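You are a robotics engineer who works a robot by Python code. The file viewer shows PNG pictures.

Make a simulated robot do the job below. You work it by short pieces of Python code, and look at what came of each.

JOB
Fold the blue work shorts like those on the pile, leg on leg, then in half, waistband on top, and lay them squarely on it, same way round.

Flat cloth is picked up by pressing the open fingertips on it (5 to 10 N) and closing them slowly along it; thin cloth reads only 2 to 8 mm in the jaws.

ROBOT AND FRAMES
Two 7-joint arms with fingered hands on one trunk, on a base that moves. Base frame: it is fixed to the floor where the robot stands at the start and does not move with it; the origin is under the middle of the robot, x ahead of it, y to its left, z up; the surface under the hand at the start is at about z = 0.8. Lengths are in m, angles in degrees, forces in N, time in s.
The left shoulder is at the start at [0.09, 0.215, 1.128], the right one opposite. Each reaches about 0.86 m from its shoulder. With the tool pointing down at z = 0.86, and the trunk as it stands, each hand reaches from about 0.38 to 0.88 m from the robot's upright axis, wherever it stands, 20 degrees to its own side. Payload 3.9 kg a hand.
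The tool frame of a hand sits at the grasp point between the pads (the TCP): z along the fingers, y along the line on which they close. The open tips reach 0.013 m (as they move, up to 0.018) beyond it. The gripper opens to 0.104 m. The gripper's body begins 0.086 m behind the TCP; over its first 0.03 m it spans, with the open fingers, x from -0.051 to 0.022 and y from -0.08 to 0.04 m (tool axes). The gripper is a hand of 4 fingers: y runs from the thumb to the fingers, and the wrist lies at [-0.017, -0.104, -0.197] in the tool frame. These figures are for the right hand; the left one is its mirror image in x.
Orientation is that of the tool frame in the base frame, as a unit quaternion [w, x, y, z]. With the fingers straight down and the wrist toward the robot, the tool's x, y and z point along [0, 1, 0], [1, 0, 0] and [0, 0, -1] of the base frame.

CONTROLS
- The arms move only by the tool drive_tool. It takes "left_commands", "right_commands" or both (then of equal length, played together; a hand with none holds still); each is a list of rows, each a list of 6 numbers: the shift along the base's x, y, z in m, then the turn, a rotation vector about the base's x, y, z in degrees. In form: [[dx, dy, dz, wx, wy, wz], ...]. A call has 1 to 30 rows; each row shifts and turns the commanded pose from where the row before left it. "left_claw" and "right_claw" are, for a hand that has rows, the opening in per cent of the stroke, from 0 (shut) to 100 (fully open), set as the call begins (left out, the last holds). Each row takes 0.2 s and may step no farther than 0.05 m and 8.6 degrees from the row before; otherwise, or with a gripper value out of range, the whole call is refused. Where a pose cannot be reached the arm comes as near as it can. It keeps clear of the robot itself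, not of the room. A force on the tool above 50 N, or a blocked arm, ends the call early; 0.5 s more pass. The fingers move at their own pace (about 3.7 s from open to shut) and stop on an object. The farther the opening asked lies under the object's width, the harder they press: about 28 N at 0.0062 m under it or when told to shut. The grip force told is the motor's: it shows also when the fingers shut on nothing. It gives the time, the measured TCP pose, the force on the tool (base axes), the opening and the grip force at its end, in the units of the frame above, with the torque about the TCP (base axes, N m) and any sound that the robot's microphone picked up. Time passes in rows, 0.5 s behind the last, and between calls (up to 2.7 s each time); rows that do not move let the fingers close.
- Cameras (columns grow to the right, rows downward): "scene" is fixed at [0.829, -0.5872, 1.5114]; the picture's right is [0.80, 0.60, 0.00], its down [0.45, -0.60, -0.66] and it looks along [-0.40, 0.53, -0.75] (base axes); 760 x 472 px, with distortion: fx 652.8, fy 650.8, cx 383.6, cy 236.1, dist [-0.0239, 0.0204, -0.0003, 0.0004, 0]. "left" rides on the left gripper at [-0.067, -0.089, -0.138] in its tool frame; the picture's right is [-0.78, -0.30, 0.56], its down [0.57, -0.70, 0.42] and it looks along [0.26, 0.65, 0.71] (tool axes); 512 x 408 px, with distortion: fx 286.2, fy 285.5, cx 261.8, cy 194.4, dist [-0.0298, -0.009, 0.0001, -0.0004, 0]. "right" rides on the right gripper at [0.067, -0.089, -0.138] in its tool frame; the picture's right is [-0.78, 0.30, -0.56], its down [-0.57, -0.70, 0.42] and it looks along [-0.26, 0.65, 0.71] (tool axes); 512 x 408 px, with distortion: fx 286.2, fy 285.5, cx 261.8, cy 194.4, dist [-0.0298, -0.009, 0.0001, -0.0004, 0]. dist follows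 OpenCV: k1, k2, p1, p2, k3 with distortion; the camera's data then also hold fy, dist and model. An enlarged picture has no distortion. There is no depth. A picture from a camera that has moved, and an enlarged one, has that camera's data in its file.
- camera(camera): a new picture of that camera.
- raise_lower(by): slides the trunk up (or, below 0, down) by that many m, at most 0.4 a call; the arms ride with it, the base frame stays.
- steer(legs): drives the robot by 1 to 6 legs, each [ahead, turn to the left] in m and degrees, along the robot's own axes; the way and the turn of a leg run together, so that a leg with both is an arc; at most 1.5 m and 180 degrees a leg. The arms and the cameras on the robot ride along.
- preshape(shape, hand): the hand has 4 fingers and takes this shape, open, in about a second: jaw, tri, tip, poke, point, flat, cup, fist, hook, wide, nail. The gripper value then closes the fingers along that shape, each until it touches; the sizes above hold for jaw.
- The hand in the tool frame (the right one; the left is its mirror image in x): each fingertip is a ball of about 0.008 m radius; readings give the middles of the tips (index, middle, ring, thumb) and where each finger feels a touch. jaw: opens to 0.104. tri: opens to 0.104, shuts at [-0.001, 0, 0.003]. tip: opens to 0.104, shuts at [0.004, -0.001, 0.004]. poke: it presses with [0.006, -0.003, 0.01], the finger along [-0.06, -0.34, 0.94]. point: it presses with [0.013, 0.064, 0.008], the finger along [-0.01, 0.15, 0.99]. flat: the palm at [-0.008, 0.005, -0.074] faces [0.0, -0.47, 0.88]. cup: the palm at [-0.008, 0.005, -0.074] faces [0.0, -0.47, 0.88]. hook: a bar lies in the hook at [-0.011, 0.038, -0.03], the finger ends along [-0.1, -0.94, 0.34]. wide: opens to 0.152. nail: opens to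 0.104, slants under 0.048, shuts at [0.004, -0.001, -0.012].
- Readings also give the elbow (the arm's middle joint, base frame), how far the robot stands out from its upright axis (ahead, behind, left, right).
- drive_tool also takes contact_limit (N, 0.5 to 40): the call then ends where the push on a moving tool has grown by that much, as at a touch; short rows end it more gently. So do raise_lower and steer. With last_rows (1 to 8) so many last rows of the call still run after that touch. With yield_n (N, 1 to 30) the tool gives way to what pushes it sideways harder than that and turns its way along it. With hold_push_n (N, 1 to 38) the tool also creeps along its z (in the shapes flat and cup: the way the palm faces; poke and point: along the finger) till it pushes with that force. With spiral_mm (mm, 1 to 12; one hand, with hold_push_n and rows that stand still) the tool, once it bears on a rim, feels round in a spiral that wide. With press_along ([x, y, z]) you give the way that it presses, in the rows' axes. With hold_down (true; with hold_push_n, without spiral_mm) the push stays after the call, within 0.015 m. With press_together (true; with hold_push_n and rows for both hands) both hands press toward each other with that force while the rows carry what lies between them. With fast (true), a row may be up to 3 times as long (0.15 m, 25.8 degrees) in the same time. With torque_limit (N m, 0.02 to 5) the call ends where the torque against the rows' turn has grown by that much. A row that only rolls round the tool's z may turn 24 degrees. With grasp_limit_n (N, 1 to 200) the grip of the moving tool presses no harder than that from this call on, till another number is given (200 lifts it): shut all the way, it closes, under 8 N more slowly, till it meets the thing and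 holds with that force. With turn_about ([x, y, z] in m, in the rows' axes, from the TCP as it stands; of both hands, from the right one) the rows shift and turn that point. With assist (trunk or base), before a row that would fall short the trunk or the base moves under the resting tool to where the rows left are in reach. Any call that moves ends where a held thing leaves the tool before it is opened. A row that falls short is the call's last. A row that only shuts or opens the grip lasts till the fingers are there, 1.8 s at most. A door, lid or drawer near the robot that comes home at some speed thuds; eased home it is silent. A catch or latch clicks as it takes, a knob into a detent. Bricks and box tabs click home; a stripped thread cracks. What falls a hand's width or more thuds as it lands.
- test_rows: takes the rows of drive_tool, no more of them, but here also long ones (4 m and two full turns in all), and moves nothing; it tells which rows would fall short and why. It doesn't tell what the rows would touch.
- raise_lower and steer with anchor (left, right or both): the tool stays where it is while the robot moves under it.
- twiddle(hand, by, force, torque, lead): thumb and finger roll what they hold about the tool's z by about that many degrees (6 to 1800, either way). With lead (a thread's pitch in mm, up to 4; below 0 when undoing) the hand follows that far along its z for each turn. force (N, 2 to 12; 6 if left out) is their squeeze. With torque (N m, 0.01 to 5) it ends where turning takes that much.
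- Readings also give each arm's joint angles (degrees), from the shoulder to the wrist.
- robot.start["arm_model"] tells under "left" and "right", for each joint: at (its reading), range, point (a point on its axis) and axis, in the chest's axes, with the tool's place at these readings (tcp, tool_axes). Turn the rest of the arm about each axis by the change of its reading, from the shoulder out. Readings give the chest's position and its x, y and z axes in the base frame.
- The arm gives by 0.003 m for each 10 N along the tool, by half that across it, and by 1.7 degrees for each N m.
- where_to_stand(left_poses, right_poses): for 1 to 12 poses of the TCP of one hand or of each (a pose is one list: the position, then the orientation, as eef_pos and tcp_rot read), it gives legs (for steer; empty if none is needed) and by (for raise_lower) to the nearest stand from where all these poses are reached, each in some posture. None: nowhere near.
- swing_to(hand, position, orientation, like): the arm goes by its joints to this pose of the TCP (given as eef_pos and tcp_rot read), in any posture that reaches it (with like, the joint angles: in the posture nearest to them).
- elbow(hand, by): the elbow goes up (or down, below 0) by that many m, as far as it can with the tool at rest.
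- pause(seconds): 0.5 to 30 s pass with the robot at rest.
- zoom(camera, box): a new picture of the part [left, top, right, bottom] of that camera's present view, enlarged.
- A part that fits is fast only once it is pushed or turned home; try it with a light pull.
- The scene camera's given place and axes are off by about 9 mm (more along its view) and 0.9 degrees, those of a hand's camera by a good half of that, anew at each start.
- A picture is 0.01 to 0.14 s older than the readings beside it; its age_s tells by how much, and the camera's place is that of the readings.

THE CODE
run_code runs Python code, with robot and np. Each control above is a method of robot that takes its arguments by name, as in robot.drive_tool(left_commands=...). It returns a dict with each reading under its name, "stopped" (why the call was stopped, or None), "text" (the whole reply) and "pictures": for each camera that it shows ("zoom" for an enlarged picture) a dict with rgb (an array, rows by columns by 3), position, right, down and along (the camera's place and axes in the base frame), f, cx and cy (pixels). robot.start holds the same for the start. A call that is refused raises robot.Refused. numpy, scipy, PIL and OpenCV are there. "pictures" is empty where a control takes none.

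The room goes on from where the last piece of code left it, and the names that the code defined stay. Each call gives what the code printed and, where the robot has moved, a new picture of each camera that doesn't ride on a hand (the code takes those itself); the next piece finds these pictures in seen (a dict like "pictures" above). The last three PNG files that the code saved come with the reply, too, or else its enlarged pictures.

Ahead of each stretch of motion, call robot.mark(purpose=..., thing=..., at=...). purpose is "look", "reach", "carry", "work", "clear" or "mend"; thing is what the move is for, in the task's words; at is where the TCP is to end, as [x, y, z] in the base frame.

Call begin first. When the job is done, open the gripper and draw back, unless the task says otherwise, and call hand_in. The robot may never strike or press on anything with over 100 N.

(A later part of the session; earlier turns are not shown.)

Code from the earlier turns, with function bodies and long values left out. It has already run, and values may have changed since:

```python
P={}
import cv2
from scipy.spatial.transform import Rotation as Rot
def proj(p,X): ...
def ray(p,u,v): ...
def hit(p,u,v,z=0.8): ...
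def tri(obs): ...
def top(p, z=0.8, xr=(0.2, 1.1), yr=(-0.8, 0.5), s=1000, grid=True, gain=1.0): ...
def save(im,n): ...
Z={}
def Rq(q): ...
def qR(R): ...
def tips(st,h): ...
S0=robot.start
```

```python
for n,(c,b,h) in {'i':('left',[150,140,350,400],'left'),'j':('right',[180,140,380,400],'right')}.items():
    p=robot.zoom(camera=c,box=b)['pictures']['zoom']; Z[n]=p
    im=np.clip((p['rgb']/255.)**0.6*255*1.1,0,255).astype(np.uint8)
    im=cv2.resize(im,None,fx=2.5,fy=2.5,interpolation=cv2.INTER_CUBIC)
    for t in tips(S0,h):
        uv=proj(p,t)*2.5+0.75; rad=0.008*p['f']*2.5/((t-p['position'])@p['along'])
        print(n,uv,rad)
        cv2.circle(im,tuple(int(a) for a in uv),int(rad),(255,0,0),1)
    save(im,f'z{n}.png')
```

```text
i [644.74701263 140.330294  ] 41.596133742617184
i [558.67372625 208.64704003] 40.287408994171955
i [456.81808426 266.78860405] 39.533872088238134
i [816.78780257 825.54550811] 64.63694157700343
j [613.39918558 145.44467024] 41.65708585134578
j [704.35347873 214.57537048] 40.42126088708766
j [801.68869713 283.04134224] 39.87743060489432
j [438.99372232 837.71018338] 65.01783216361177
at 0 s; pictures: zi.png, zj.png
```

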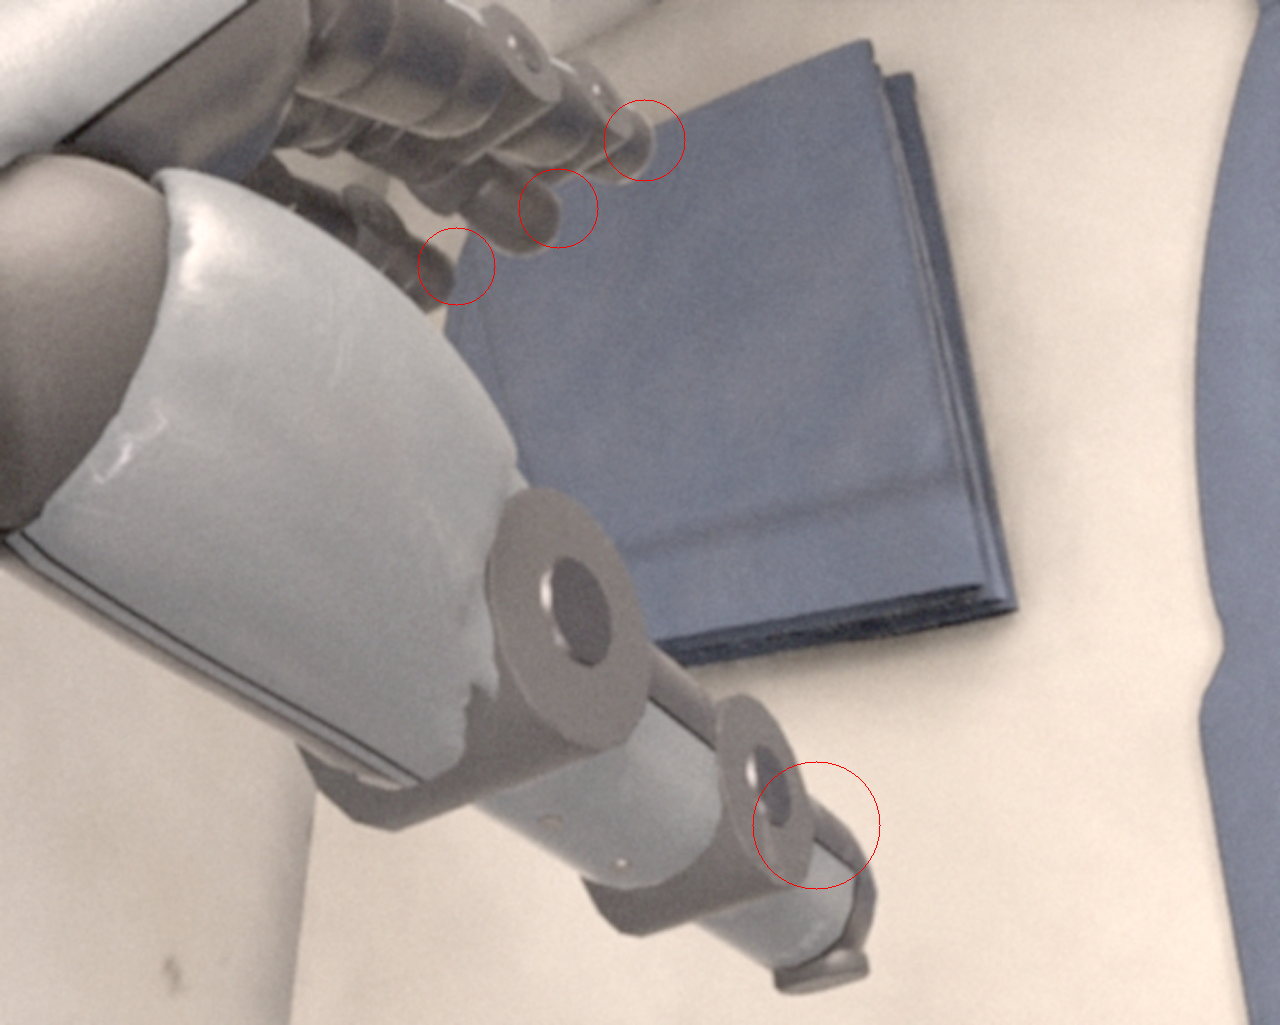

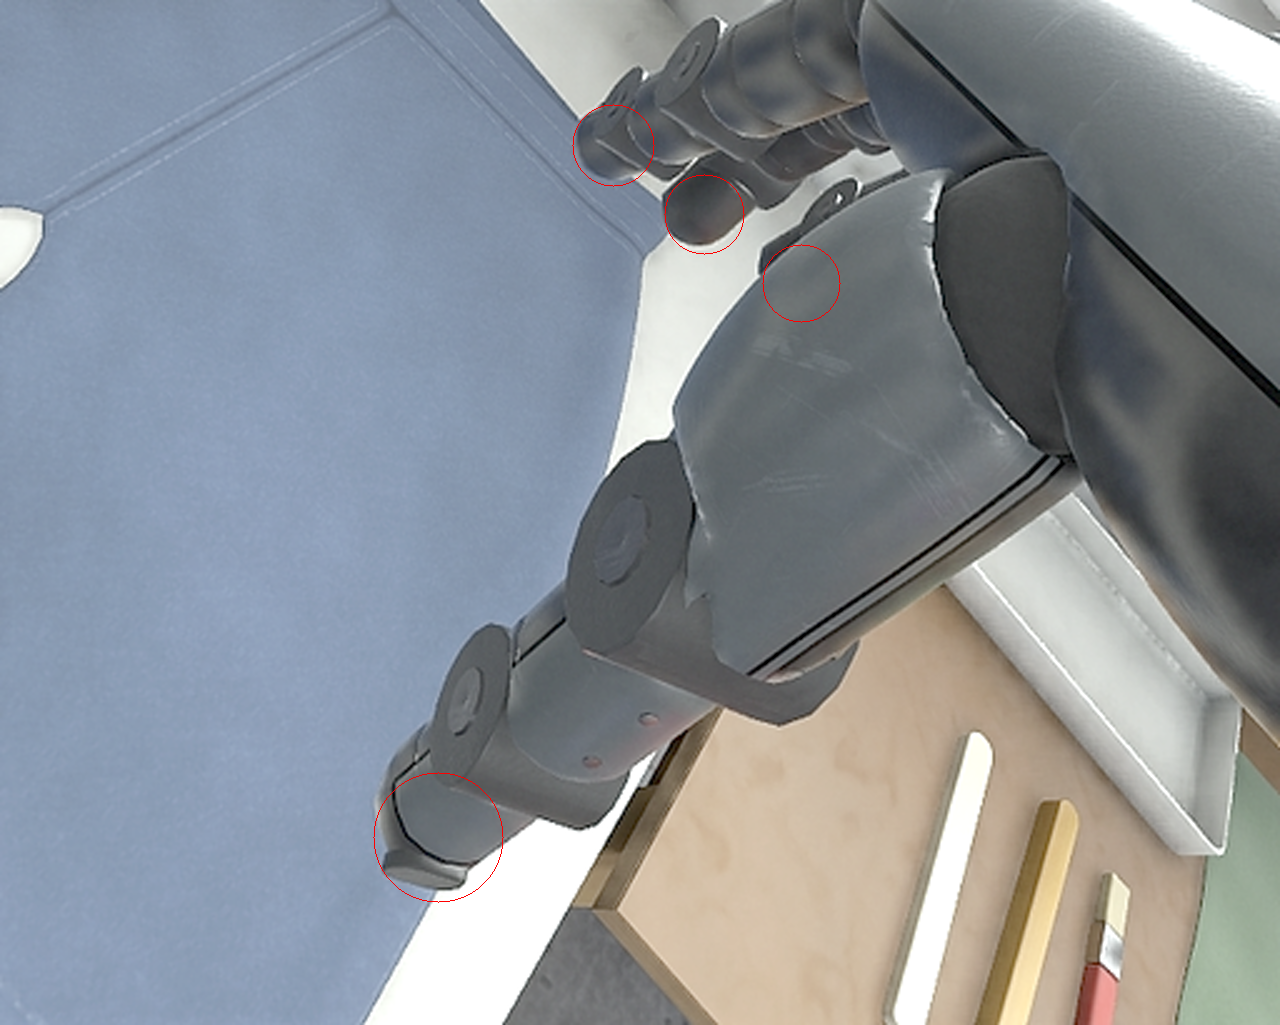

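```python
from scipy.optimize import least_squares
CAL={c:np.zeros(6) for c in ['scene','left','right']}
def fix(p,c,cal=None,dp=None):
    e=(CAL if cal is None else cal)[c]
    M=np.stack([p['right'],p['down'],p['along']],1)
    q=dict(p); q['position']=p['position']+M@e[3:]+(0 if dp is None else dp)
    M2=M@Rot.from_rotvec(e[:3]).as_matrix()
    q['right'],q['down'],q['along']=M2[:,0],M2[:,1],M2[:,2]
    return q
def un(u,v,s): return ((u+0.5)/s-0.5,(v+0.5)/s-0.5)
OBS=[] # (cam,pic,feature,uv,sigma_px,poseid)
def ob(c,p,f,u,v,s=1,sig=1.0,pid=None): OBS.append((c,p,f,np.array(un(u,v,s)),sig,pid))
for f,u,v in [('crotch',631,759),('hemLi',534,536),('hemRi',443,581),('hemLo',855,366),('hemRo',14,795),('notch',990,541),('seamL',1164,895),('pNRb',1089,520),('pFRb',1408,800),('pNRt',1101,492),('pFRt',1441,775)]: ob('scene',P['scene'],f,u,v,2,0.8 if f[0]!='p' else 1.5)
for f,u,v in [('waistL',809,246),('seamL',819,286),('notch',799,612),('pNRb',693,594),('pFRb',640,319),('pNRt',677,581),('pFRt',617,301)]: ob('left',P['left'],f,u,v,2,0.8 if f[0]!='p' else 1.5,'L0')
for f,u,v in [('crotch',253,390),('hemRi',25,593),('notch',28,120),('seamL',333,139),('waistL',361,130),('seamC',433,286),('seamR',563,411),('pFRb',268,27),('pNRb',8,53)]: ob('right',P['right'],f,u,v,2,0.8 if f[0]!='p' else 1.5,'R0')
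TIP=[] # (cam,pic,X,uv,sig,poseid)
tR=tips(S0,'right');tL=tips(S0,'left')
for i,u,v in [(2,468,648),(1,772,470),(0,1020,232)]: TIP.append(('scene',Z['g'],tR[i],np.array(un(u,v,2)),7,'R0'))
for i,u,v in [(0,1097,708),(1,1200,615),(3,175,285)]: TIP.append(('scene',Z['h'],tL[i],np.array(un(u,v,2)),5,'L0'))
for i,u,v in [(0,615,147),(1,521,214),(2,418,276),(3,806,893)]: TIP.append(('left',Z['i'],tL[i],np.array(un(u,v,2.5)),2,None))
for i,u,v in [(0,618,141),(1,704,205),(3,446,802)]: TIP.append(('right',Z['j'],tR[i],np.array(un(u,v,2.5)),2,None))
# a zoom picture has its own axes: express errors in the axes of the parent camera
for n in 'ghij': print(n,Z[n]['along'],Z[n]['right'])
def bundle(z0=0.803,zsig=0.02,free=lambda f:f[0]=='p'):
    feats=sorted({o[2] for o in OBS}); pids=sorted({o[5] for o in OBS+TIP if o[5]})
    x0=[np.zeros(18),[z0],np.zeros(3*len(pids))]
    for f in feats:
        o=[o for o in OBS if o[2]==f][0]; x0.append(hit(o[1],*o[3],z0))
    x0=np.concatenate(x0); n0=19+3*len(pids)
    def unp(x):
        return ({c:x[6*i:6*i+6] for i,c in enumerate(['scene','left','right'])},x[18],{k:x[19+3*i:22+3*i] for i,k in enumerate(pids)},{f:x[n0+3*i:n0+3+3*i] for i,f in enumerate(feats)})
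    def res(x):
        cal,z,dp,F=unp(x); r=[]
        for c,p,f,uv,s,pid in OBS: r+=list((proj(fix(p,c,cal,dp.get(pid)),F[f])-uv)/s)
        for c,p,X,uv,s,pid in TIP: r+=list((proj(fix(p,c,cal),X+dp.get(pid,0))-uv)/s)
        for c,k in [('scene',1),('left',.6),('right',.6)]:
            r+=list(cal[c][:3]/(np.radians(.6)*k))+list(cal[c][3:]/(np.array([.006,.006,.009])*k))
        for k in pids: r+=list(dp[k]/0.002)
        r.append((z-z0)/zsig)
        for f in feats: r.append((F[f][2]-z)/(0.1 if free(f) else 0.0015))
        return np.array(r)
    s=least_squares(res,x0,x_scale=0.01); cal,z,dp,F=unp(s.x)
    print('cost',s.cost,'n',len(s.fun),'z',z)
    return cal,z,dp,F,s
cal,zc,dp,F,s=bundle()
np.set_printoptions(precision=4,suppress=True,linewidth=150)
for c in cal: print(c,np.degrees(cal[c][:3]),cal[c][3:])
print(dp)
for f in F: print(f,F[f])
print(s.fun.round(1))
```

```text
g [-0.3971  0.5304 -0.749 ] [0.8005 0.5994 0.    ]
h [-0.3971  0.5304 -0.749 ] [0.8005 0.5994 0.    ]
i [ 0.6431  0.2699 -0.7166] [-0.2948 -0.7765 -0.557 ]
j [ 0.651  -0.2664 -0.7108] [ 0.2952 -0.7737  0.5604]
cost 25.77977161721535 n 119 z 0.8001682230162033
scene [-0.4924 -0.8342  0.7627] [-0.0041  0.0039 -0.0087]
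left [0.0798 0.766  0.1435] [ 0.0019 -0.001   0.0117]
right [-0.4165 -0.6065 -0.1082] [ 0.0012  0.     -0.0054]
{'L0': array([ 0.0009, -0.0005,  0.0011]), 'R0': array([-0.0009,  0.0012, -0.0011])}
crotch [ 0.518  -0.3415  0.7994]
hemLi [ 0.3496 -0.25    0.8002]
hemLo [0.436  0.0215 0.8002]
hemRi [ 0.3254 -0.3153  0.7997]
hemRo [ 0.2313 -0.5843  0.8002]
notch [ 0.6088 -0.0673  0.7992]
pFRb [ 0.909  -0.0903  0.7987]
pFRt [ 0.9159 -0.0851  0.8302]
pNRb [ 0.6547 -0.0057  0.7951]
pNRt [ 0.6582 -0.0071  0.8291]
seamC [ 0.7339 -0.4111  0.8002]
seamL [ 0.8189 -0.2302  0.8008]
seamR [ 0.7005 -0.6071  0.8002]
waistL [ 0.8601 -0.2463  0.8017]
[ 0.1 -0.6 -0.  -0.  -0.4 -0.1 -0.  -0.   0.  -0.  -0.6  0.3  0.6  0.3  0.2 -0.2  0.  -0.   0.1 -0.   0.4 -0.3 -1.1  0.5  1.  -0.2  0.2 -0.6  0.1
 -0.1 -0.   0.1  0.1  0.   0.9  0.2  0.7  0.1  0.  -0.3 -0.5 -1.  -1.4 -0.   0.5  1.8 -0.  -0.  -0.  -0.   0.1  0.  -0.   0.2 -1.4 -0.4  0.  -0.8
  1.5  1.2  0.1  1.  -0.8  0.4  0.2 -0.9  0.4 -0.7  1.1  0.4  0.2  0.3 -1.3  0.1 -0.  -0.4  0.6  0.3 -0.1  0.  -0.8 -1.4  1.3 -0.7  0.6 -1.   0.2
  2.1  0.4  0.5 -0.3  2.2 -1.2 -1.7 -0.3  0.3  0.  -1.   0.5 -0.2  0.5 -0.5  0.6 -0.5 -0.1 -0.5  0.   0.  -0.3  0.  -0.7 -0.   0.3 -0.1  0.3  0.
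  0.4  0.   1. ]
at 0 s; pictures: none, as the robot has not moved
```

```python
CAL.update({c:cal[c].copy() for c in cal})
d=F['hemLo']-F['hemRo']; d2=F['seamL']-F['seamR']; d3=F['seamC']-F['crotch']
print(np.degrees(np.arctan2(-d[0],d[1])),np.degrees(np.arctan2(-d2[0],d2[1])),np.degrees(np.arctan2(d3[1],d3[0])))
TH=np.radians(-18.3)
U=np.array([np.cos(TH),np.sin(TH),0]);V=np.array([-np.sin(TH),np.cos(TH),0]);W=np.array([0,0,1.])
def T(X): X=np.asarray(X); return np.stack([X@U,X@V,X@W],-1)
def B(t): t=np.asarray(t,float); return t[...,0:1]*U+t[...,1:2]*V+t[...,2:3]*W
for f in F: print(f,T(F[f]))
def topT(p,z=0.8,ur=(0.25,1.1),vr=(-0.65,0.65),s=1000,grid=True,gain=1.0,gam=0.8):
    H=int(round((ur[1]-ur[0])*s));Wd=int(round((vr[1]-vr[0])*s))
    us=ur[1]-np.arange(H)/s; vs=vr[1]-np.arange(Wd)/s
    X=B(np.stack([np.repeat(us[:,None],Wd,1),np.repeat(vs[None],H,0),np.full((H,Wd),z)],-1))
    uv=proj(p,X).astype(np.float32)
    im=cv2.remap(p['rgb'],uv[...,0],uv[...,1],cv2.INTER_CUBIC)
    im=np.clip((im/255.)**gam*255*gain,0,255).astype(np.uint8)
    if grid: im=gridT(im,ur,vr,s)
    return im
def gridT(im,ur,vr,s,st=0.05):
    H,Wd=im.shape[:2]; im=im.copy(); ov=im.copy()
    for x in np.arange(np.ceil(ur[0]/st)*st,ur[1]+1e-6,st):
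        r=int(round((ur[1]-x)*s)); cv2.line(ov,(0,r),(Wd,r),(255,255,0),1)
        for a in (im,ov): cv2.putText(a,f'{x:.2f}',(2,r-2),0,0.4,(255,0,0),1)
    for y in np.arange(np.ceil(vr[0]/st)*st,vr[1]+1e-6,st):
        c=int(round((vr[1]-y)*s)); cv2.line(ov,(c,0),(c,H),(255,255,0),1)
        for a in (im,ov): cv2.putText(a,f'{y:.2f}',(c+2,14),0,0.4,(255,0,0),1)
    return cv2.addWeighted(im,0.8,ov,0.2,0)
ts={c:topT(fix(P[c],c),grid=False) for c in P}
mos=ts['scene'].copy()
m=mos.sum(-1)==0; mos[m]=ts['right'][m]
m=mos.sum(-1)==0; mos[m]=ts['left'][m]
save(gridT(mos,(0.25,1.1),(-0.65,0.65),1000),'mos.png')
save(topT(fix(P['scene'],'scene'),z=0.83,ur=(0.55,1.0),vr=(0.1,0.6),s=2000),'pile_s.png')
save(topT(fix(Z['b'],'left'),z=0.83,ur=(0.55,1.0),vr=(0.1,0.6),s=2000),'pile_l.png')
```

```text
-18.674970624009358 -17.432417852697554 -17.855231120240333
crotch [ 0.599  -0.1616  0.7994]
hemLi [ 0.4104 -0.1276  0.8002]
hemLo [0.4072 0.1573 0.8002]
hemRi [ 0.408  -0.1972  0.7997]
hemRo [ 0.403  -0.4821  0.8002]
notch [0.5991 0.1273 0.7992]
pFRb [0.8914 0.1997 0.7987]
pFRt [0.8963 0.2068 0.8302]
pNRb [0.6234 0.2002 0.7951]
pNRt [0.6272 0.1999 0.8291]
seamC [ 0.8258 -0.1598  0.8002]
seamL [0.8498 0.0386 0.8008]
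seamR [ 0.8558 -0.3565  0.8002]
waistL [0.894  0.0362 0.8017]
at 0 s; pictures: mos.png, pile_s.png, pile_l.png
```

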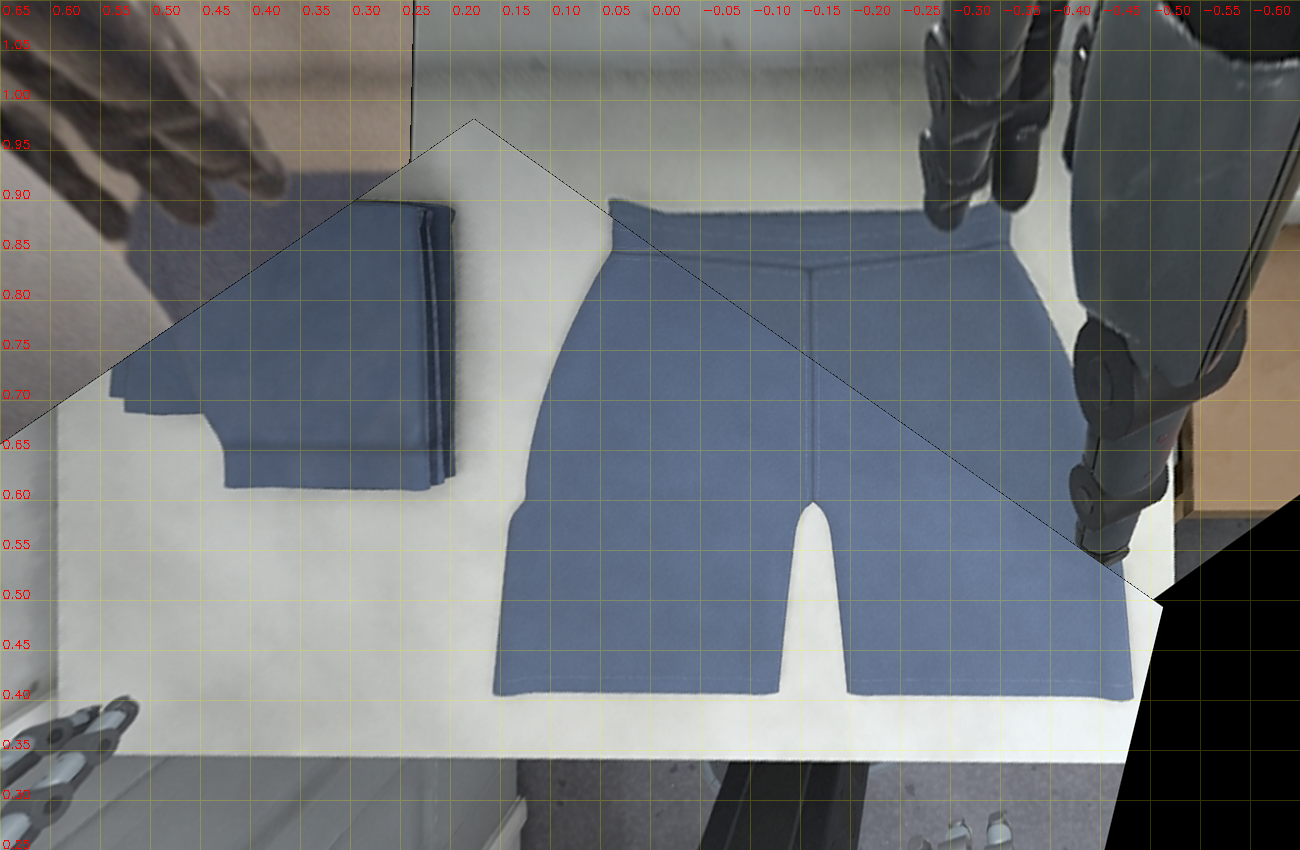

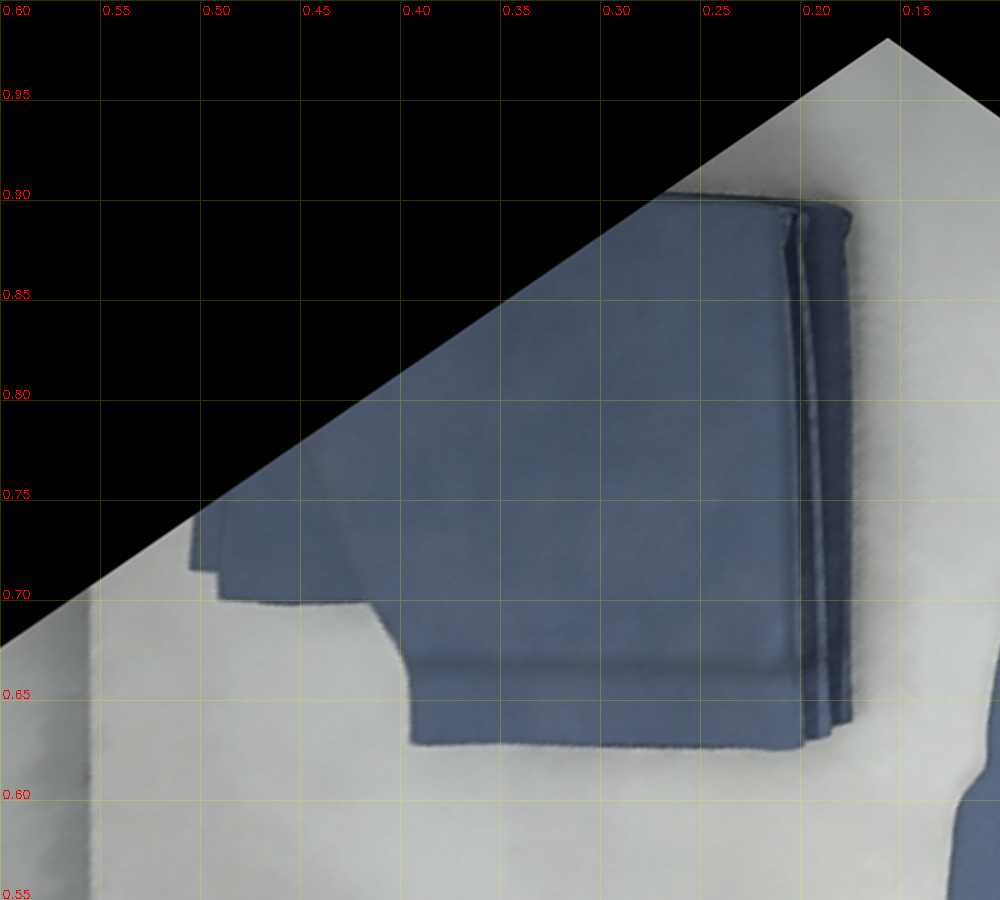

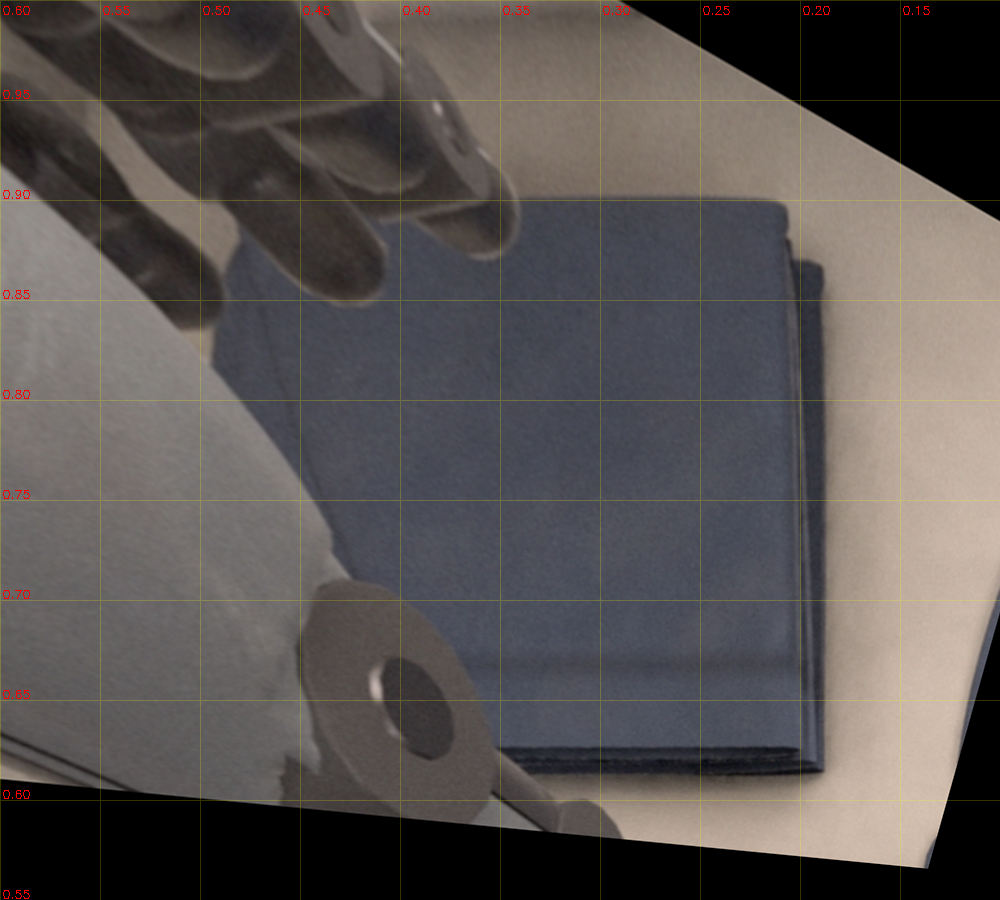

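```python
for n,(c,b) in {'k':('scene',[120,150,360,300]),'l':('scene',[0,0,400,250]),'m':('right',[190,280,350,408])}.items():
    p=robot.zoom(camera=c,box=b)['pictures']['zoom']; Z[n]=p
    im=np.clip((p['rgb']/255.)**0.55*255*1.1,0,255).astype(np.uint8)
    save(cv2.resize(im,None,fx=1.6,fy=1.6,interpolation=cv2.INTER_CUBIC),f'z{n}.png')
ps=fix(P['scene'],'scene')
for z in [0.0,0.1,0.2,0.3,0.4]:
    print(z,[hit(ps,u,v,z)[:2] for u,v in [(273,209),(292,212),(182,263),(170,270)]])
```

```text
0.0 [array([-0.3395,  0.3254]), array([-0.2808,  0.3513]), array([-0.4087,  0.0006]), array([-0.4175, -0.0388])]
0.1 [array([-0.2622,  0.2645]), array([-0.2074,  0.2888]), array([-0.3268, -0.0388]), array([-0.3351, -0.0756])]
0.2 [array([-0.185 ,  0.2037]), array([-0.1341,  0.2262]), array([-0.245 , -0.0782]), array([-0.2527, -0.1125])]
0.3 [array([-0.1078,  0.1429]), array([-0.0607,  0.1637]), array([-0.1632, -0.1176]), array([-0.1703, -0.1493])]
0.4 [array([-0.0305,  0.082 ]), array([0.0127, 0.1011]), array([-0.0814, -0.157 ]), array([-0.0879, -0.1861])]
at 0 s; pictures: zk.png, zl.png, zm.png
```

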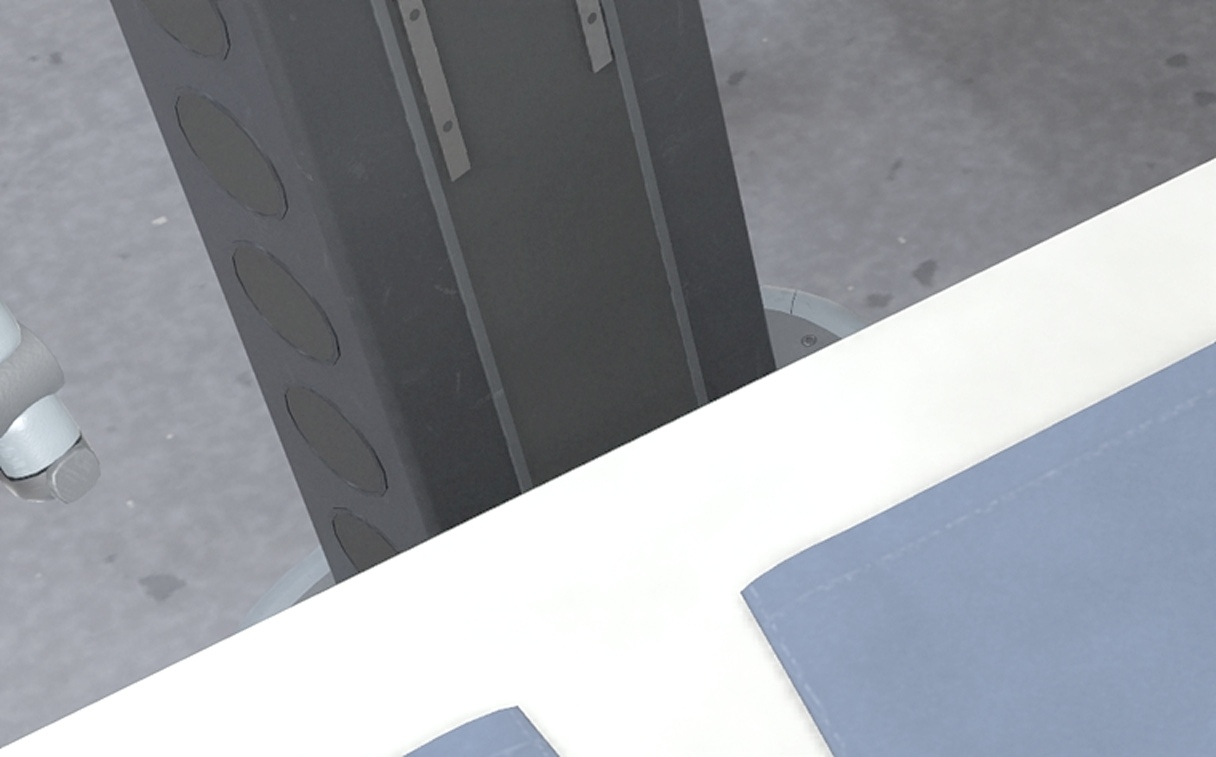

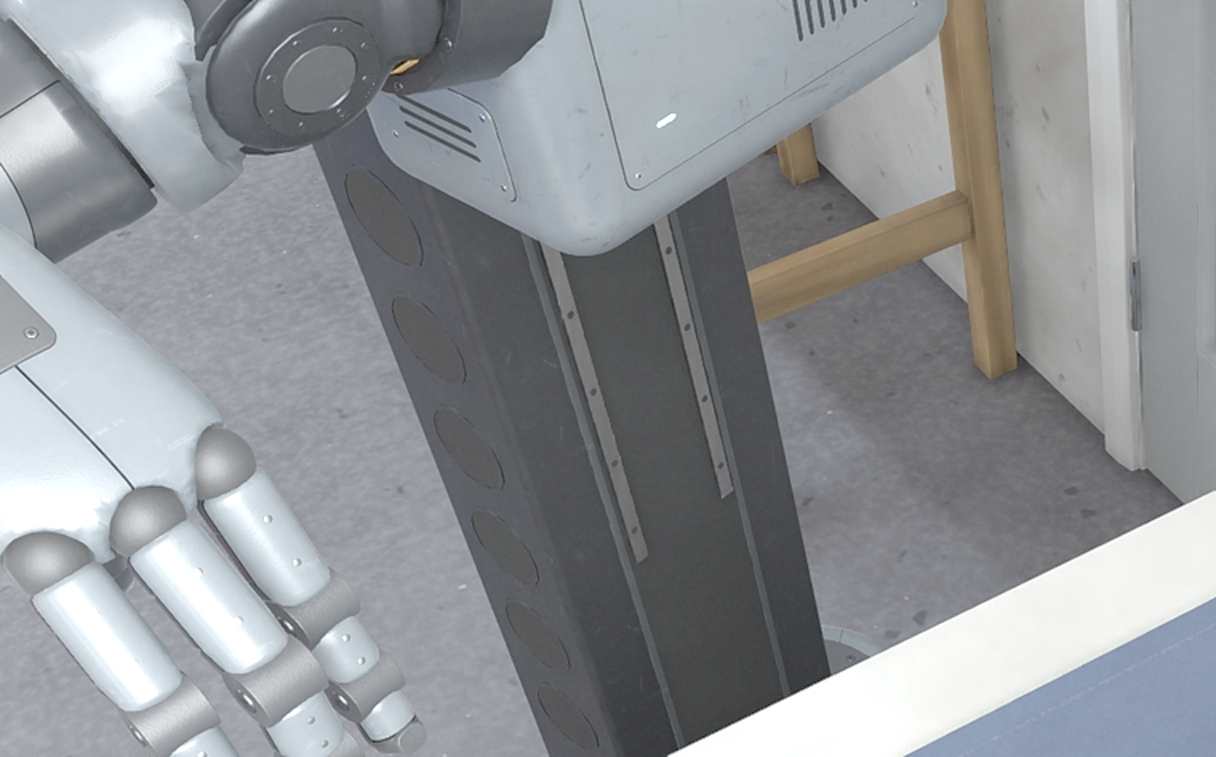

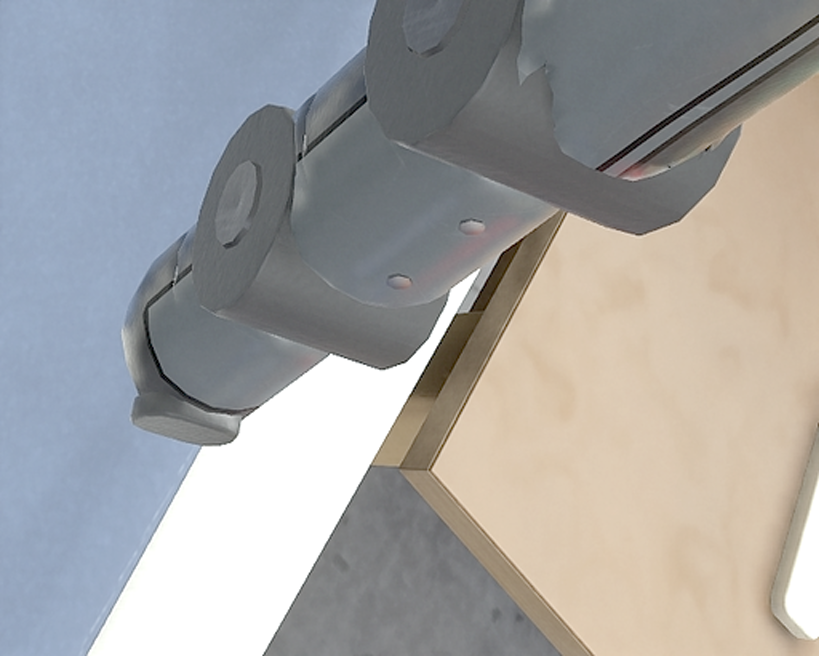

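```python
AM=robot.start['arm_model']
def rodr(a,t):
    K=np.array([[0,-a[2],a[1]],[a[2],0,-a[0]],[-a[1],a[0],0]]); return np.eye(3)+np.sin(t)*K+(1-np.cos(t))*K@K
ARM={}
for h in AM:
    m=AM[h]; ax=np.array(m['axis']); ax/=np.linalg.norm(ax,axis=1)[:,None]
    Ks=[np.array([[0,-a[2],a[1]],[a[2],0,-a[0]],[-a[1],a[0],0]]) for a in ax]
    ARM[h]=dict(q0=np.radians(m['at']),ax=ax,pt=np.array(m['point']),tcp=np.array(m['tcp']),R=np.array(m['tool_axes']).T,lim=np.radians(m['range']),K=np.array(Ks),K2=np.array([k@k for k in Ks]))
def fk(h,q):
    # q (...,7) -> joint points (...,7,3), tcp, R  in chest axes
    m=ARM[h]; q=np.asarray(q); sh=q.shape[:-1]
    R=np.broadcast_to(np.eye(3),sh+(3,3)); t=np.zeros(sh+(3,)); pts=[]
    for i in range(7):
        pts.append(R@m['pt'][i]+t)
        d=(q[...,i]-m['q0'][i])[...,None,None]
        Ri=np.eye(3)+np.sin(d)*m['K'][i]+(1-np.cos(d))*m['K2'][i]
        ti=m['pt'][i]-Ri@m['pt'][i]
        t=t+np.einsum('...ij,...j->...i',R,ti); R=R@Ri
    return np.stack(pts,-2),R@m['tcp']+t,R@m['R']
for h in ARM:
    for q in [np.zeros(7),ARM[h]['q0']]:
        p,t,R=fk(h,q); print(h,p.round(3).tolist(),t,R.round(2).tolist())
    p,t,R=fk(h,ARM[h]['q0']); print('joint6,7 in tool',(p[5]-t)@R,(p[6]-t)@R)
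import time,os
print(os.cpu_count())
# what the robot itself says
def Rtool(yaw,roll=0,pitch=0):
    # table axes: yaw = direction of tool y (thumb->fingers) from +u; roll about +u ; pitch about +v
    R0=np.array([[0,1,0],[1,0,0],[0,0,-1.]]).T
    return Rot.from_euler('y',pitch,degrees=True)*Rot.from_euler('x',roll,degrees=True)*Rot.from_euler('z',yaw,degrees=True)*Rot.from_matrix(R0)
RT=Rot.from_euler('z',TH)
def pose(t,*a): return list(map(float,B(t)))+qR(RT*Rtool(*a))
for nm,L,Rr in [('opt1',[pose([.87,-.34,.81],-90),pose([.87,-.16,.98],-90),pose([.87,.02,.82],-90,-30)],[pose([.43,-.465,.81],90),pose([.43,-.16,1.05],90),pose([.43,.143,.82],90,-30)]),
  ('opt2',[pose([.43,-.465,.81],-90),pose([.43,-.16,1.05],-90),pose([.43,.143,.82],-90,-30)],[pose([.87,-.34,.81],90),pose([.87,-.16,.98],90),pose([.87,.02,.82],90,-30)])]:
    print(nm,robot.where_to_stand(left_poses=L,right_poses=Rr)['text'])
```

```text
left [[0.07, 0.154, 0.0], [0.07, 0.223, 0.0], [0.07, 0.223, -0.087], [0.1, 0.223, -0.289], [0.07, 0.223, -0.398], [0.07, 0.285, -0.63], [0.07, 0.285, -0.685]] [ 0.0348  0.2678 -0.8498] [[0.0, 0.8, -0.6], [1.0, -0.0, 0.0], [-0.0, -0.6, -0.8]]
left [[0.07, 0.154, 0.0], [0.09, 0.216, 0.025], [0.167, 0.241, 0.055], [0.354, 0.272, 0.132], [0.43, 0.2, 0.174], [0.502, -0.025, 0.216], [0.535, -0.025, 0.171]] [ 0.6052 -0.0411  0.0182] [[-0.0, 1.0, -0.01], [1.0, 0.0, 0.0], [0.0, -0.01, -1.0]]
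joint6,7 in tool [ 0.0168 -0.1045 -0.1966] [ 0.0168 -0.0713 -0.1526]
right [[0.07, -0.153, 0.0], [0.07, -0.223, 0.0], [0.07, -0.223, -0.087], [0.1, -0.223, -0.289], [0.07, -0.223, -0.398], [0.07, -0.285, -0.63], [0.07, -0.285, -0.685]] [ 0.0351 -0.2678 -0.8496] [[0.0, 0.8, -0.6], [1.0, -0.0, -0.0], [-0.0, -0.6, -0.8]]
right [[0.07, -0.153, 0.0], [0.063, -0.222, 0.001], [0.046, -0.306, -0.018], [0.029, -0.508, -0.044], [0.109, -0.498, 0.036], [0.278, -0.475, 0.205], [0.311, -0.476, 0.161]] [ 0.3828 -0.4593  0.0082] [[-0.0, 1.0, 0.0], [1.0, 0.0, -0.0], [-0.0, 0.0, -1.0]]
joint6,7 in tool [-0.0167 -0.1045 -0.1966] [-0.0168 -0.0714 -0.1526]
2
opt1 legs: None
by: None
opt2 legs: None
by: None
at 0 s; pictures: scene
```

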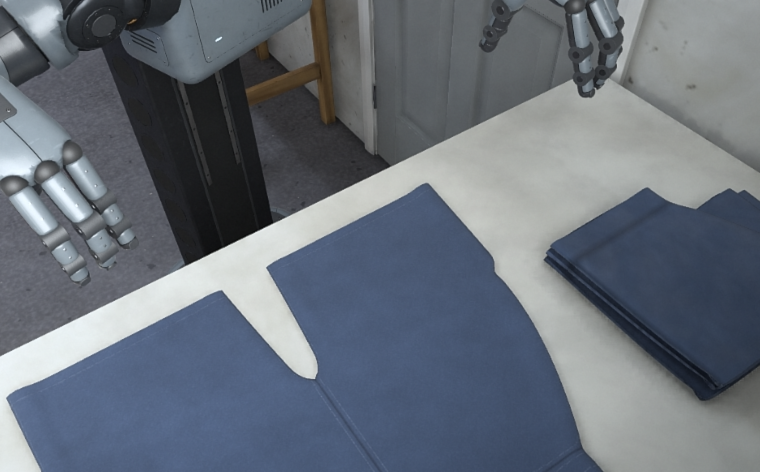

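```python
def segd(a,b,c,d):
    # min distance between segments, batched
    d1=b-a;d2=d-c;r=a-c
    A=(d1*d1).sum(-1)+1e-12;E=(d2*d2).sum(-1)+1e-12;Fq=(d2*r).sum(-1);C=(d1*r).sum(-1);Bq=(d1*d2).sum(-1)
    s=np.clip((Bq*Fq-C*E)/(A*E-Bq*Bq+1e-12),0,1); t=np.clip((Bq*s+Fq)/E,0,1); s=np.clip((Bq*t-C)/A,0,1)
    return np.linalg.norm(a+d1*s[...,None]-c-d2*t[...,None],axis=-1)
def caps(h,q):
    p,t,R=fk(h,q); sg=1 if h=='right' else -1
    tp=lambda v:t+R@np.array([v[0]*sg,v[1],v[2]])
    a=np.stack([p[...,1,:],p[...,3,:],p[...,5,:],tp([-.012,-.02,-.09]),tp([0,-.075,-.15])],-2)
    b=np.stack([p[...,3,:],p[...,5,:],tp([-.012,-.02,-.1]),tp([-.01,0,-.02]),tp([.067,-.089,-.138])],-2)
    return a,b,p,t,R
RAD=np.array([.06,.05,.05,.04,.025])
def boxd(X,lo,hi):
    c=(lo+hi)/2;e=(hi-lo)/2; d=np.abs(X-c)-e
    return np.linalg.norm(np.maximum(d,0),axis=-1)+np.minimum(d.max(-1),0)
def clear(cl,cr):
    dd=segd(cl[0][...,:,None,:],cl[1][...,:,None,:],cr[0][...,None,:,:],cr[1][...,None,:,:])-RAD[:,None]-RAD[None]
    out=[dd.reshape(dd.shape[:-2]+(25,))]
    for c in (cl,cr):
        for s_,i0 in [(1,0),(.25,1),(.5,1),(.75,1),(1,1)]:
            X=c[0]+(c[1]-c[0])*s_
            out.append((boxd(X,np.array([-.18,-.13,-.13]),np.array([.15,.13,.12]))-RAD)[...,i0:])
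    return np.concatenate(out,-1)
def toT(X,b):
    # chest -> table axes; b=(u0,v0,heading,chestz)
    c,s_=np.cos(b[...,2]),np.sin(b[...,2])
    return np.stack([c*X[...,0]-s_*X[...,1]+b[...,0],s_*X[...,0]+c*X[...,1]+b[...,1],X[...,2]+b[...,3]],-1)
def RtoT(R,b):
    c,s_=np.cos(b[...,2])[...,None],np.sin(b[...,2])[...,None]
    return np.stack([c*R[...,0,:]-s_*R[...,1,:],s_*R[...,0,:]+c*R[...,1,:],R[...,2,:]],-2)
def lm(fun,x0,it=80):
    x=x0.copy();lam=1e-1;r=fun(x[None])[0];c=r@r
    for k in range(it):
        J=((fun(x[None]+1e-6*np.eye(len(x)))-r)/1e-6).T; H=J.T@J;g=J.T@r
        lams=lam*np.array([.1,1,10,100,1e3,1e4])
        xs=np.array([x-np.linalg.solve(H+l*np.eye(len(x)),g) for l in lams]); rs=fun(xs); cs=(rs*rs).sum(1); i=cs.argmin()
        if cs[i]>=c-1e-5*c: break
        x,r,c,lam=xs[i],rs[i],cs[i],max(lams[i],1e-4)
    return x,c,r
def angs(R):
    # inverse of Rtool -> yaw, roll, pitch
    R0=np.array([[0,1,0],[1,0,0],[0,0,-1.]]).T
    return Rot.from_matrix(R@R0.T).as_euler('zxy',degrees=True)
def solve(keys,umax,seed,nb=1,bidx=None,margin=0.025,b0=None,fixb=False):
    # keys: list of dict(hand->(pos,Rdesired,(sig about u,v,w in deg)))
    n=len(keys); rng=np.random.default_rng(seed)
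    bidx=np.zeros(n,int) if bidx is None else np.array(bidx)
    tg={h:(np.array([k[h][0] for k in keys]),np.array([k[h][1].as_matrix() for k in keys]),np.radians([k[h][2] for k in keys])) for h in ARM}
    if b0 is None: b0=[umax,rng.uniform(-.4,.1),rng.uniform(-.9,.9),rng.uniform(1.05,1.35)]
    b0=np.array(b0,float).reshape(-1,4); b0=np.tile(b0,(nb//len(b0),1))
    x0=[b0.ravel()]
    for h in ['left','right']:
        q=np.radians([70,50,-40,60,-90,70,-60])*(1 if h=='left' else np.array([1,1,-1,1,-1,-1,-1]))+rng.normal(0,.6,7)
        x0.append(np.tile(q,n))
    x0=np.concatenate(x0)
    def fun(X,info=False):
        m=len(X); bs=X[:,:4*nb].reshape(m,nb,4); b=bs[:,bidx]; Q=X[:,4*nb:].reshape(m,2,n,7); r=[];C={};I={}
        for i,h in enumerate(['left','right']):
            q=Q[:,i]; c=caps(h,q); C[h]=c
            t=toT(c[3],b); R=RtoT(c[4],b)
            r.append((t-tg[h][0])/0.002)
            e=Rot.from_matrix((R@np.swapaxes(tg[h][1],-1,-2)).reshape(-1,3,3)).as_rotvec().reshape(m,n,3)
            r.append(e/tg[h][2])
            L=ARM[h]['lim']; mg=np.radians([8,8,8,18,8,8,8]); r.append((np.maximum(L[:,0]+mg-q,0)+np.maximum(q-L[:,1]+mg*[1,1,1,.4,1,1,1],0))/0.02)
            r.append(np.diff(q,axis=1)/1.2)
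            pt=toT(c[2][:,:,[3,5]],b[:,:,None]); r.append(np.maximum(0.89-pt[...,2],0)/0.005); r.append(np.maximum(pt[...,0]-0.93,0)/0.005)
            I[h]=(t,R,q,pt)
        cl=clear(C['left'],C['right']); r.append(np.maximum(margin-cl,0)/0.004)
        r.append(np.maximum(bs[...,0]-umax,0)/0.001); r.append(np.maximum(0.97-bs[...,3],0)/0.002)
        if fixb: r.append((bs-b0)[...,:3]/0.001)
        if nb>1: r.append(np.diff(bs,axis=1)/np.array([.3,.3,1,.2]))
        if info: return bs,I,cl
        return np.concatenate([a.reshape(m,-1) for a in r],1)
    x,c,r=lm(fun,x0)
    return c,fun(x[None],True)
def show(sol):
    c,(bs,I,cl)=sol
    print('cost %.1f'%c,'base',[(round(b[0],3),round(b[1],3),round(np.degrees(b[2]),1),round(b[3],3)) for b in bs[0].tolist()],'clear',cl[0].min(-1))
    for h in I:
        for k in range(I[h][0].shape[1]):
            print('  ',h,I[h][0][0,k].round(3),angs(I[h][1][0,k]).round(0),np.degrees(I[h][2][0,k]).round(0),'elb',I[h][3][0,k,0].round(2))
def fold1(near,uA=0.435,uB=0.85,rA=0.30,rB=0.185,ph=(0,45,90,135,180),yaws={'left':-90,'right':90}):
    keys=[]
    for a in ph:
        k={}
        for h in ARM:
            u,r=(uA,rA) if h==near else (uB,rB)
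            pos=[u,-0.161-r*np.cos(np.radians(a)),0.812+0.75*r*np.sin(np.radians(a))]
            sg=(4,6,20) if a==0 else (25,25,20)
            k[h]=(pos,Rtool(yaws[h],-30*a/180),sg)
        keys.append(k)
    return keys
t0=time.time()
for near in ['right','left']:
    for um in [0.07,0.2]:
        sols=sorted([solve(fold1(near),um,sd) for sd in range(6)],key=lambda s:s[0])
        print('near',near,'umax',um,[round(s[0],1) for s in sols],time.time()-t0); show(sols[0])
```

```text
near right umax 0.07 [np.float64(5.1), np.float64(28.3), np.float64(29.0), np.float64(88.8), np.float64(231.0), np.float64(6597.8)] 6.827173948287964
cost 5.1 base [(0.07, 0.0, np.float64(-46.8), 1.029)] clear [0.2025 0.2082 0.1698 0.0249 0.0248]
   left [ 0.85  -0.346  0.812] [-73.  -1.  -3.] [ 71.  43. -50.  20. -83.  56. 133.] elb [ 0.56 -0.02  1.01]
   left [ 0.85  -0.292  0.91 ] [-87. -10.  -4.] [ 67.  57. -41.  32. -72.  67. 118.] elb [0.58 0.04 1.02]
   left [ 0.85  -0.161  0.951] [-90. -18.  -1.] [ 49.  75. -32.  48. -53.  73. 111.] elb [0.57 0.16 1.02]
   left [ 0.85 -0.03  0.91] [-88. -23.  -3.] [ 16.  89. -21.  57. -27.  69.  94.] elb [0.53 0.25 1.03]
   left [0.85  0.024 0.812] [-84. -23.  -7.] [ -1.  91. -25.  61.  -9.  60.  76.] elb [0.51 0.28 1.02]
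   right [ 0.435 -0.461  0.812] [87. -0. -0.] [  68.   29.  -43.   67.  102. -103.  -83.] elb [ 0.11 -0.46  0.97]
   right [ 0.435 -0.373  0.971] [89. -8. -0.] [  81.   32.  -41.   84.  111. -107.  -60.] elb [ 0.12 -0.46  1.04]
   right [ 0.435 -0.161  1.037] [ 91. -15.   0.] [  97.   17.  -44.   92.  113. -101.  -34.] elb [ 0.19 -0.4   1.1 ]
   right [0.435 0.051 0.971] [ 90. -12.   2.] [109.  -4. -54.  86. 111. -81. -21.] elb [ 0.25 -0.28  1.11]
   right [0.435 0.139 0.812] [88. -4.  3.] [106. -15. -74.  82. 110. -53. -22.] elb [ 0.26 -0.24  1.07]
near right umax 0.2 [np.float64(4.2), np.float64(13.9), np.float64(25.4), np.float64(459.7), np.float64(1032.3), np.float64(1519299.9)] 10.980000972747803
cost 4.2 base [(0.157, -0.042, np.float64(-32.0), 1.165)] clear [0.1829 0.2136 0.1006 0.0249 0.025 ]
   left [ 0.85  -0.346  0.812] [-81.  -0.  -2.] [ 64.  22. -44.  20. -89.  51. 121.] elb [ 0.6  -0.01  1.07]
   left [ 0.85  -0.292  0.91 ] [-91.  -9.   1.] [ 58.  40. -41.  44. -77.  61. 117.] elb [0.62 0.08 1.08]
   left [ 0.85  -0.161  0.951] [-93. -17.   3.] [ 43.  59. -35.  61. -60.  65. 110.] elb [0.61 0.2  1.08]
   left [ 0.85 -0.03  0.91] [-92. -21.   2.] [ 24.  71. -30.  65. -42.  66.  92.] elb [0.56 0.27 1.08]
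   left [0.85  0.024 0.812] [-89. -26.   0.] [ 16.  64. -30.  53. -35.  67.  74.] elb [0.54 0.27 1.04]
   right [ 0.435 -0.461  0.812] [88. -0.  0.] [  19.   41.  -17.  105.   85. -104.  -80.] elb [ 0.11 -0.48  0.96]
   right [ 0.435 -0.373  0.971] [89. -9. -0.] [  33.   47.  -18.  129.   97. -107.  -48.] elb [ 0.14 -0.52  1.02]
   right [ 0.435 -0.161  1.037] [ 92. -13.   0.] [  58.   26.  -39.  135.   94. -104.  -13.] elb [ 0.3  -0.46  1.05]
   right [0.435 0.051 0.971] [ 90. -16.  11.] [ 75.  -3. -64. 108.  87. -87.   1.] elb [ 0.39 -0.32  1.09]
   right [0.435 0.139 0.812] [ 90. -13.   3.] [ 75. -15. -90.  93.  70. -61.   2.] elb [ 0.39 -0.26  1.07]
near left umax 0.07 [np.float64(3.4), np.float64(3.7), np.float64(24.6), np.float64(70.4), np.float64(757.5), np.float64(9531.3)] 15.681986570358276
cost 3.4 base [(0.07, -0.3, np.float64(42.1), 1.065)] clear [0.0249 0.025  0.1473 0.2221 0.1995]
   left [ 0.435 -0.461  0.812] [-88.  -0.  -0.] [ 97. -15. -86.  65. -60.  46. 134.] elb [ 0.28 -0.06  1.06]
   left [ 0.435 -0.373  0.971] [-92. -11.   3.] [ 93.   4. -68.  78. -55.  61. 130.] elb [0.26 0.04 1.08]
   left [ 0.435 -0.161  1.037] [-93. -15.   3.] [ 83.  28. -57.  82. -48.  82. 117.] elb [0.18 0.14 1.07]
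   left [0.435 0.051 0.971] [-90. -22.   1.] [ 72.  39. -56.  62. -44. 100.  91.] elb [0.12 0.18 1.04]
   left [0.435 0.139 0.812] [-84. -24.  -4.] [ 64.  33. -61.  37. -48. 102.  65.] elb [0.13 0.16 0.98]
   right [ 0.85  -0.346  0.812] [88. -0. -0.] [ 28.  82. -24.  67. 116. -71. -62.] elb [ 0.53 -0.56  1.04]
   right [ 0.85  -0.292  0.91 ] [90. -6. -1.] [ 45.  80. -28.  70. 105. -82. -49.] elb [ 0.55 -0.52  1.07]
   right [ 0.85  -0.161  0.951] [ 90. -12.  -1.] [ 69.  61. -37.  56.  88. -90. -41.] elb [ 0.57 -0.4   1.08]
   right [ 0.85 -0.03  0.91] [ 89. -15.  -9.] [ 79.  40. -47.  37.  76. -78. -39.] elb [ 0.55 -0.29  1.08]
   right [0.85  0.024 0.812] [ 88. -16. -17.] [ 77.  27. -53.  26.  70. -61. -38.] elb [ 0.52 -0.24  1.04]
near left umax 0.2 [np.float64(3.2), np.float64(3.8), np.float64(21.5), np.float64(115.4), np.float64(703.2), np.float64(1840729.2)] 19.70981478691101
cost 3.2 base [(0.134, -0.322, np.float64(47.0), 1.128)] clear [0.0251 0.0249 0.1436 0.2098 0.1869]
   left [ 0.435 -0.461  0.812] [-91.  -0.   0.] [ 79. -15. -87.  75. -81.  50. 138.] elb [ 0.31 -0.05  1.05]
   left [ 0.435 -0.373  0.971] [-92. -14.   4.] [ 74.   4. -67.  91. -70.  63. 133.] elb [0.27 0.04 1.05]
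   left [ 0.435 -0.161  1.037] [-93. -16.   2.] [ 67.  27. -50.  93. -60.  86. 118.] elb [0.18 0.13 1.06]
   left [0.435 0.051 0.971] [-91. -22.   1.] [ 59.  35. -44.  67. -59. 106.  89.] elb [0.13 0.15 1.04]
   left [0.435 0.139 0.812] [-85. -22.  -4.] [ 56.  27. -46.  34. -69. 107.  59.] elb [0.15 0.12 1.01]
   right [ 0.85  -0.346  0.812] [89. -0.  0.] [ -2.  56.  20.  88.  84. -83. -54.] elb [ 0.54 -0.57  0.97]
   right [ 0.85  -0.292  0.91 ] [90. -8. -0.] [ 12.  61.  15.  93.  80. -93. -40.] elb [ 0.58 -0.54  1.01]
   right [ 0.85  -0.161  0.951] [ 91. -13.   0.] [  40.   51.   -2.   82.   66. -101.  -31.] elb [ 0.62 -0.42  1.02]
   right [ 0.85 -0.03  0.91] [ 90. -19.  -2.] [ 59.  36. -18.  56.  53. -92. -31.] elb [ 0.61 -0.3   1.05]
   right [0.85  0.024 0.812] [ 89. -21.  -8.] [ 63.  25. -27.  35.  46. -73. -34.] elb [ 0.58 -0.25  1.05]
at 0 s; pictures: none, as the robot has not moved
```

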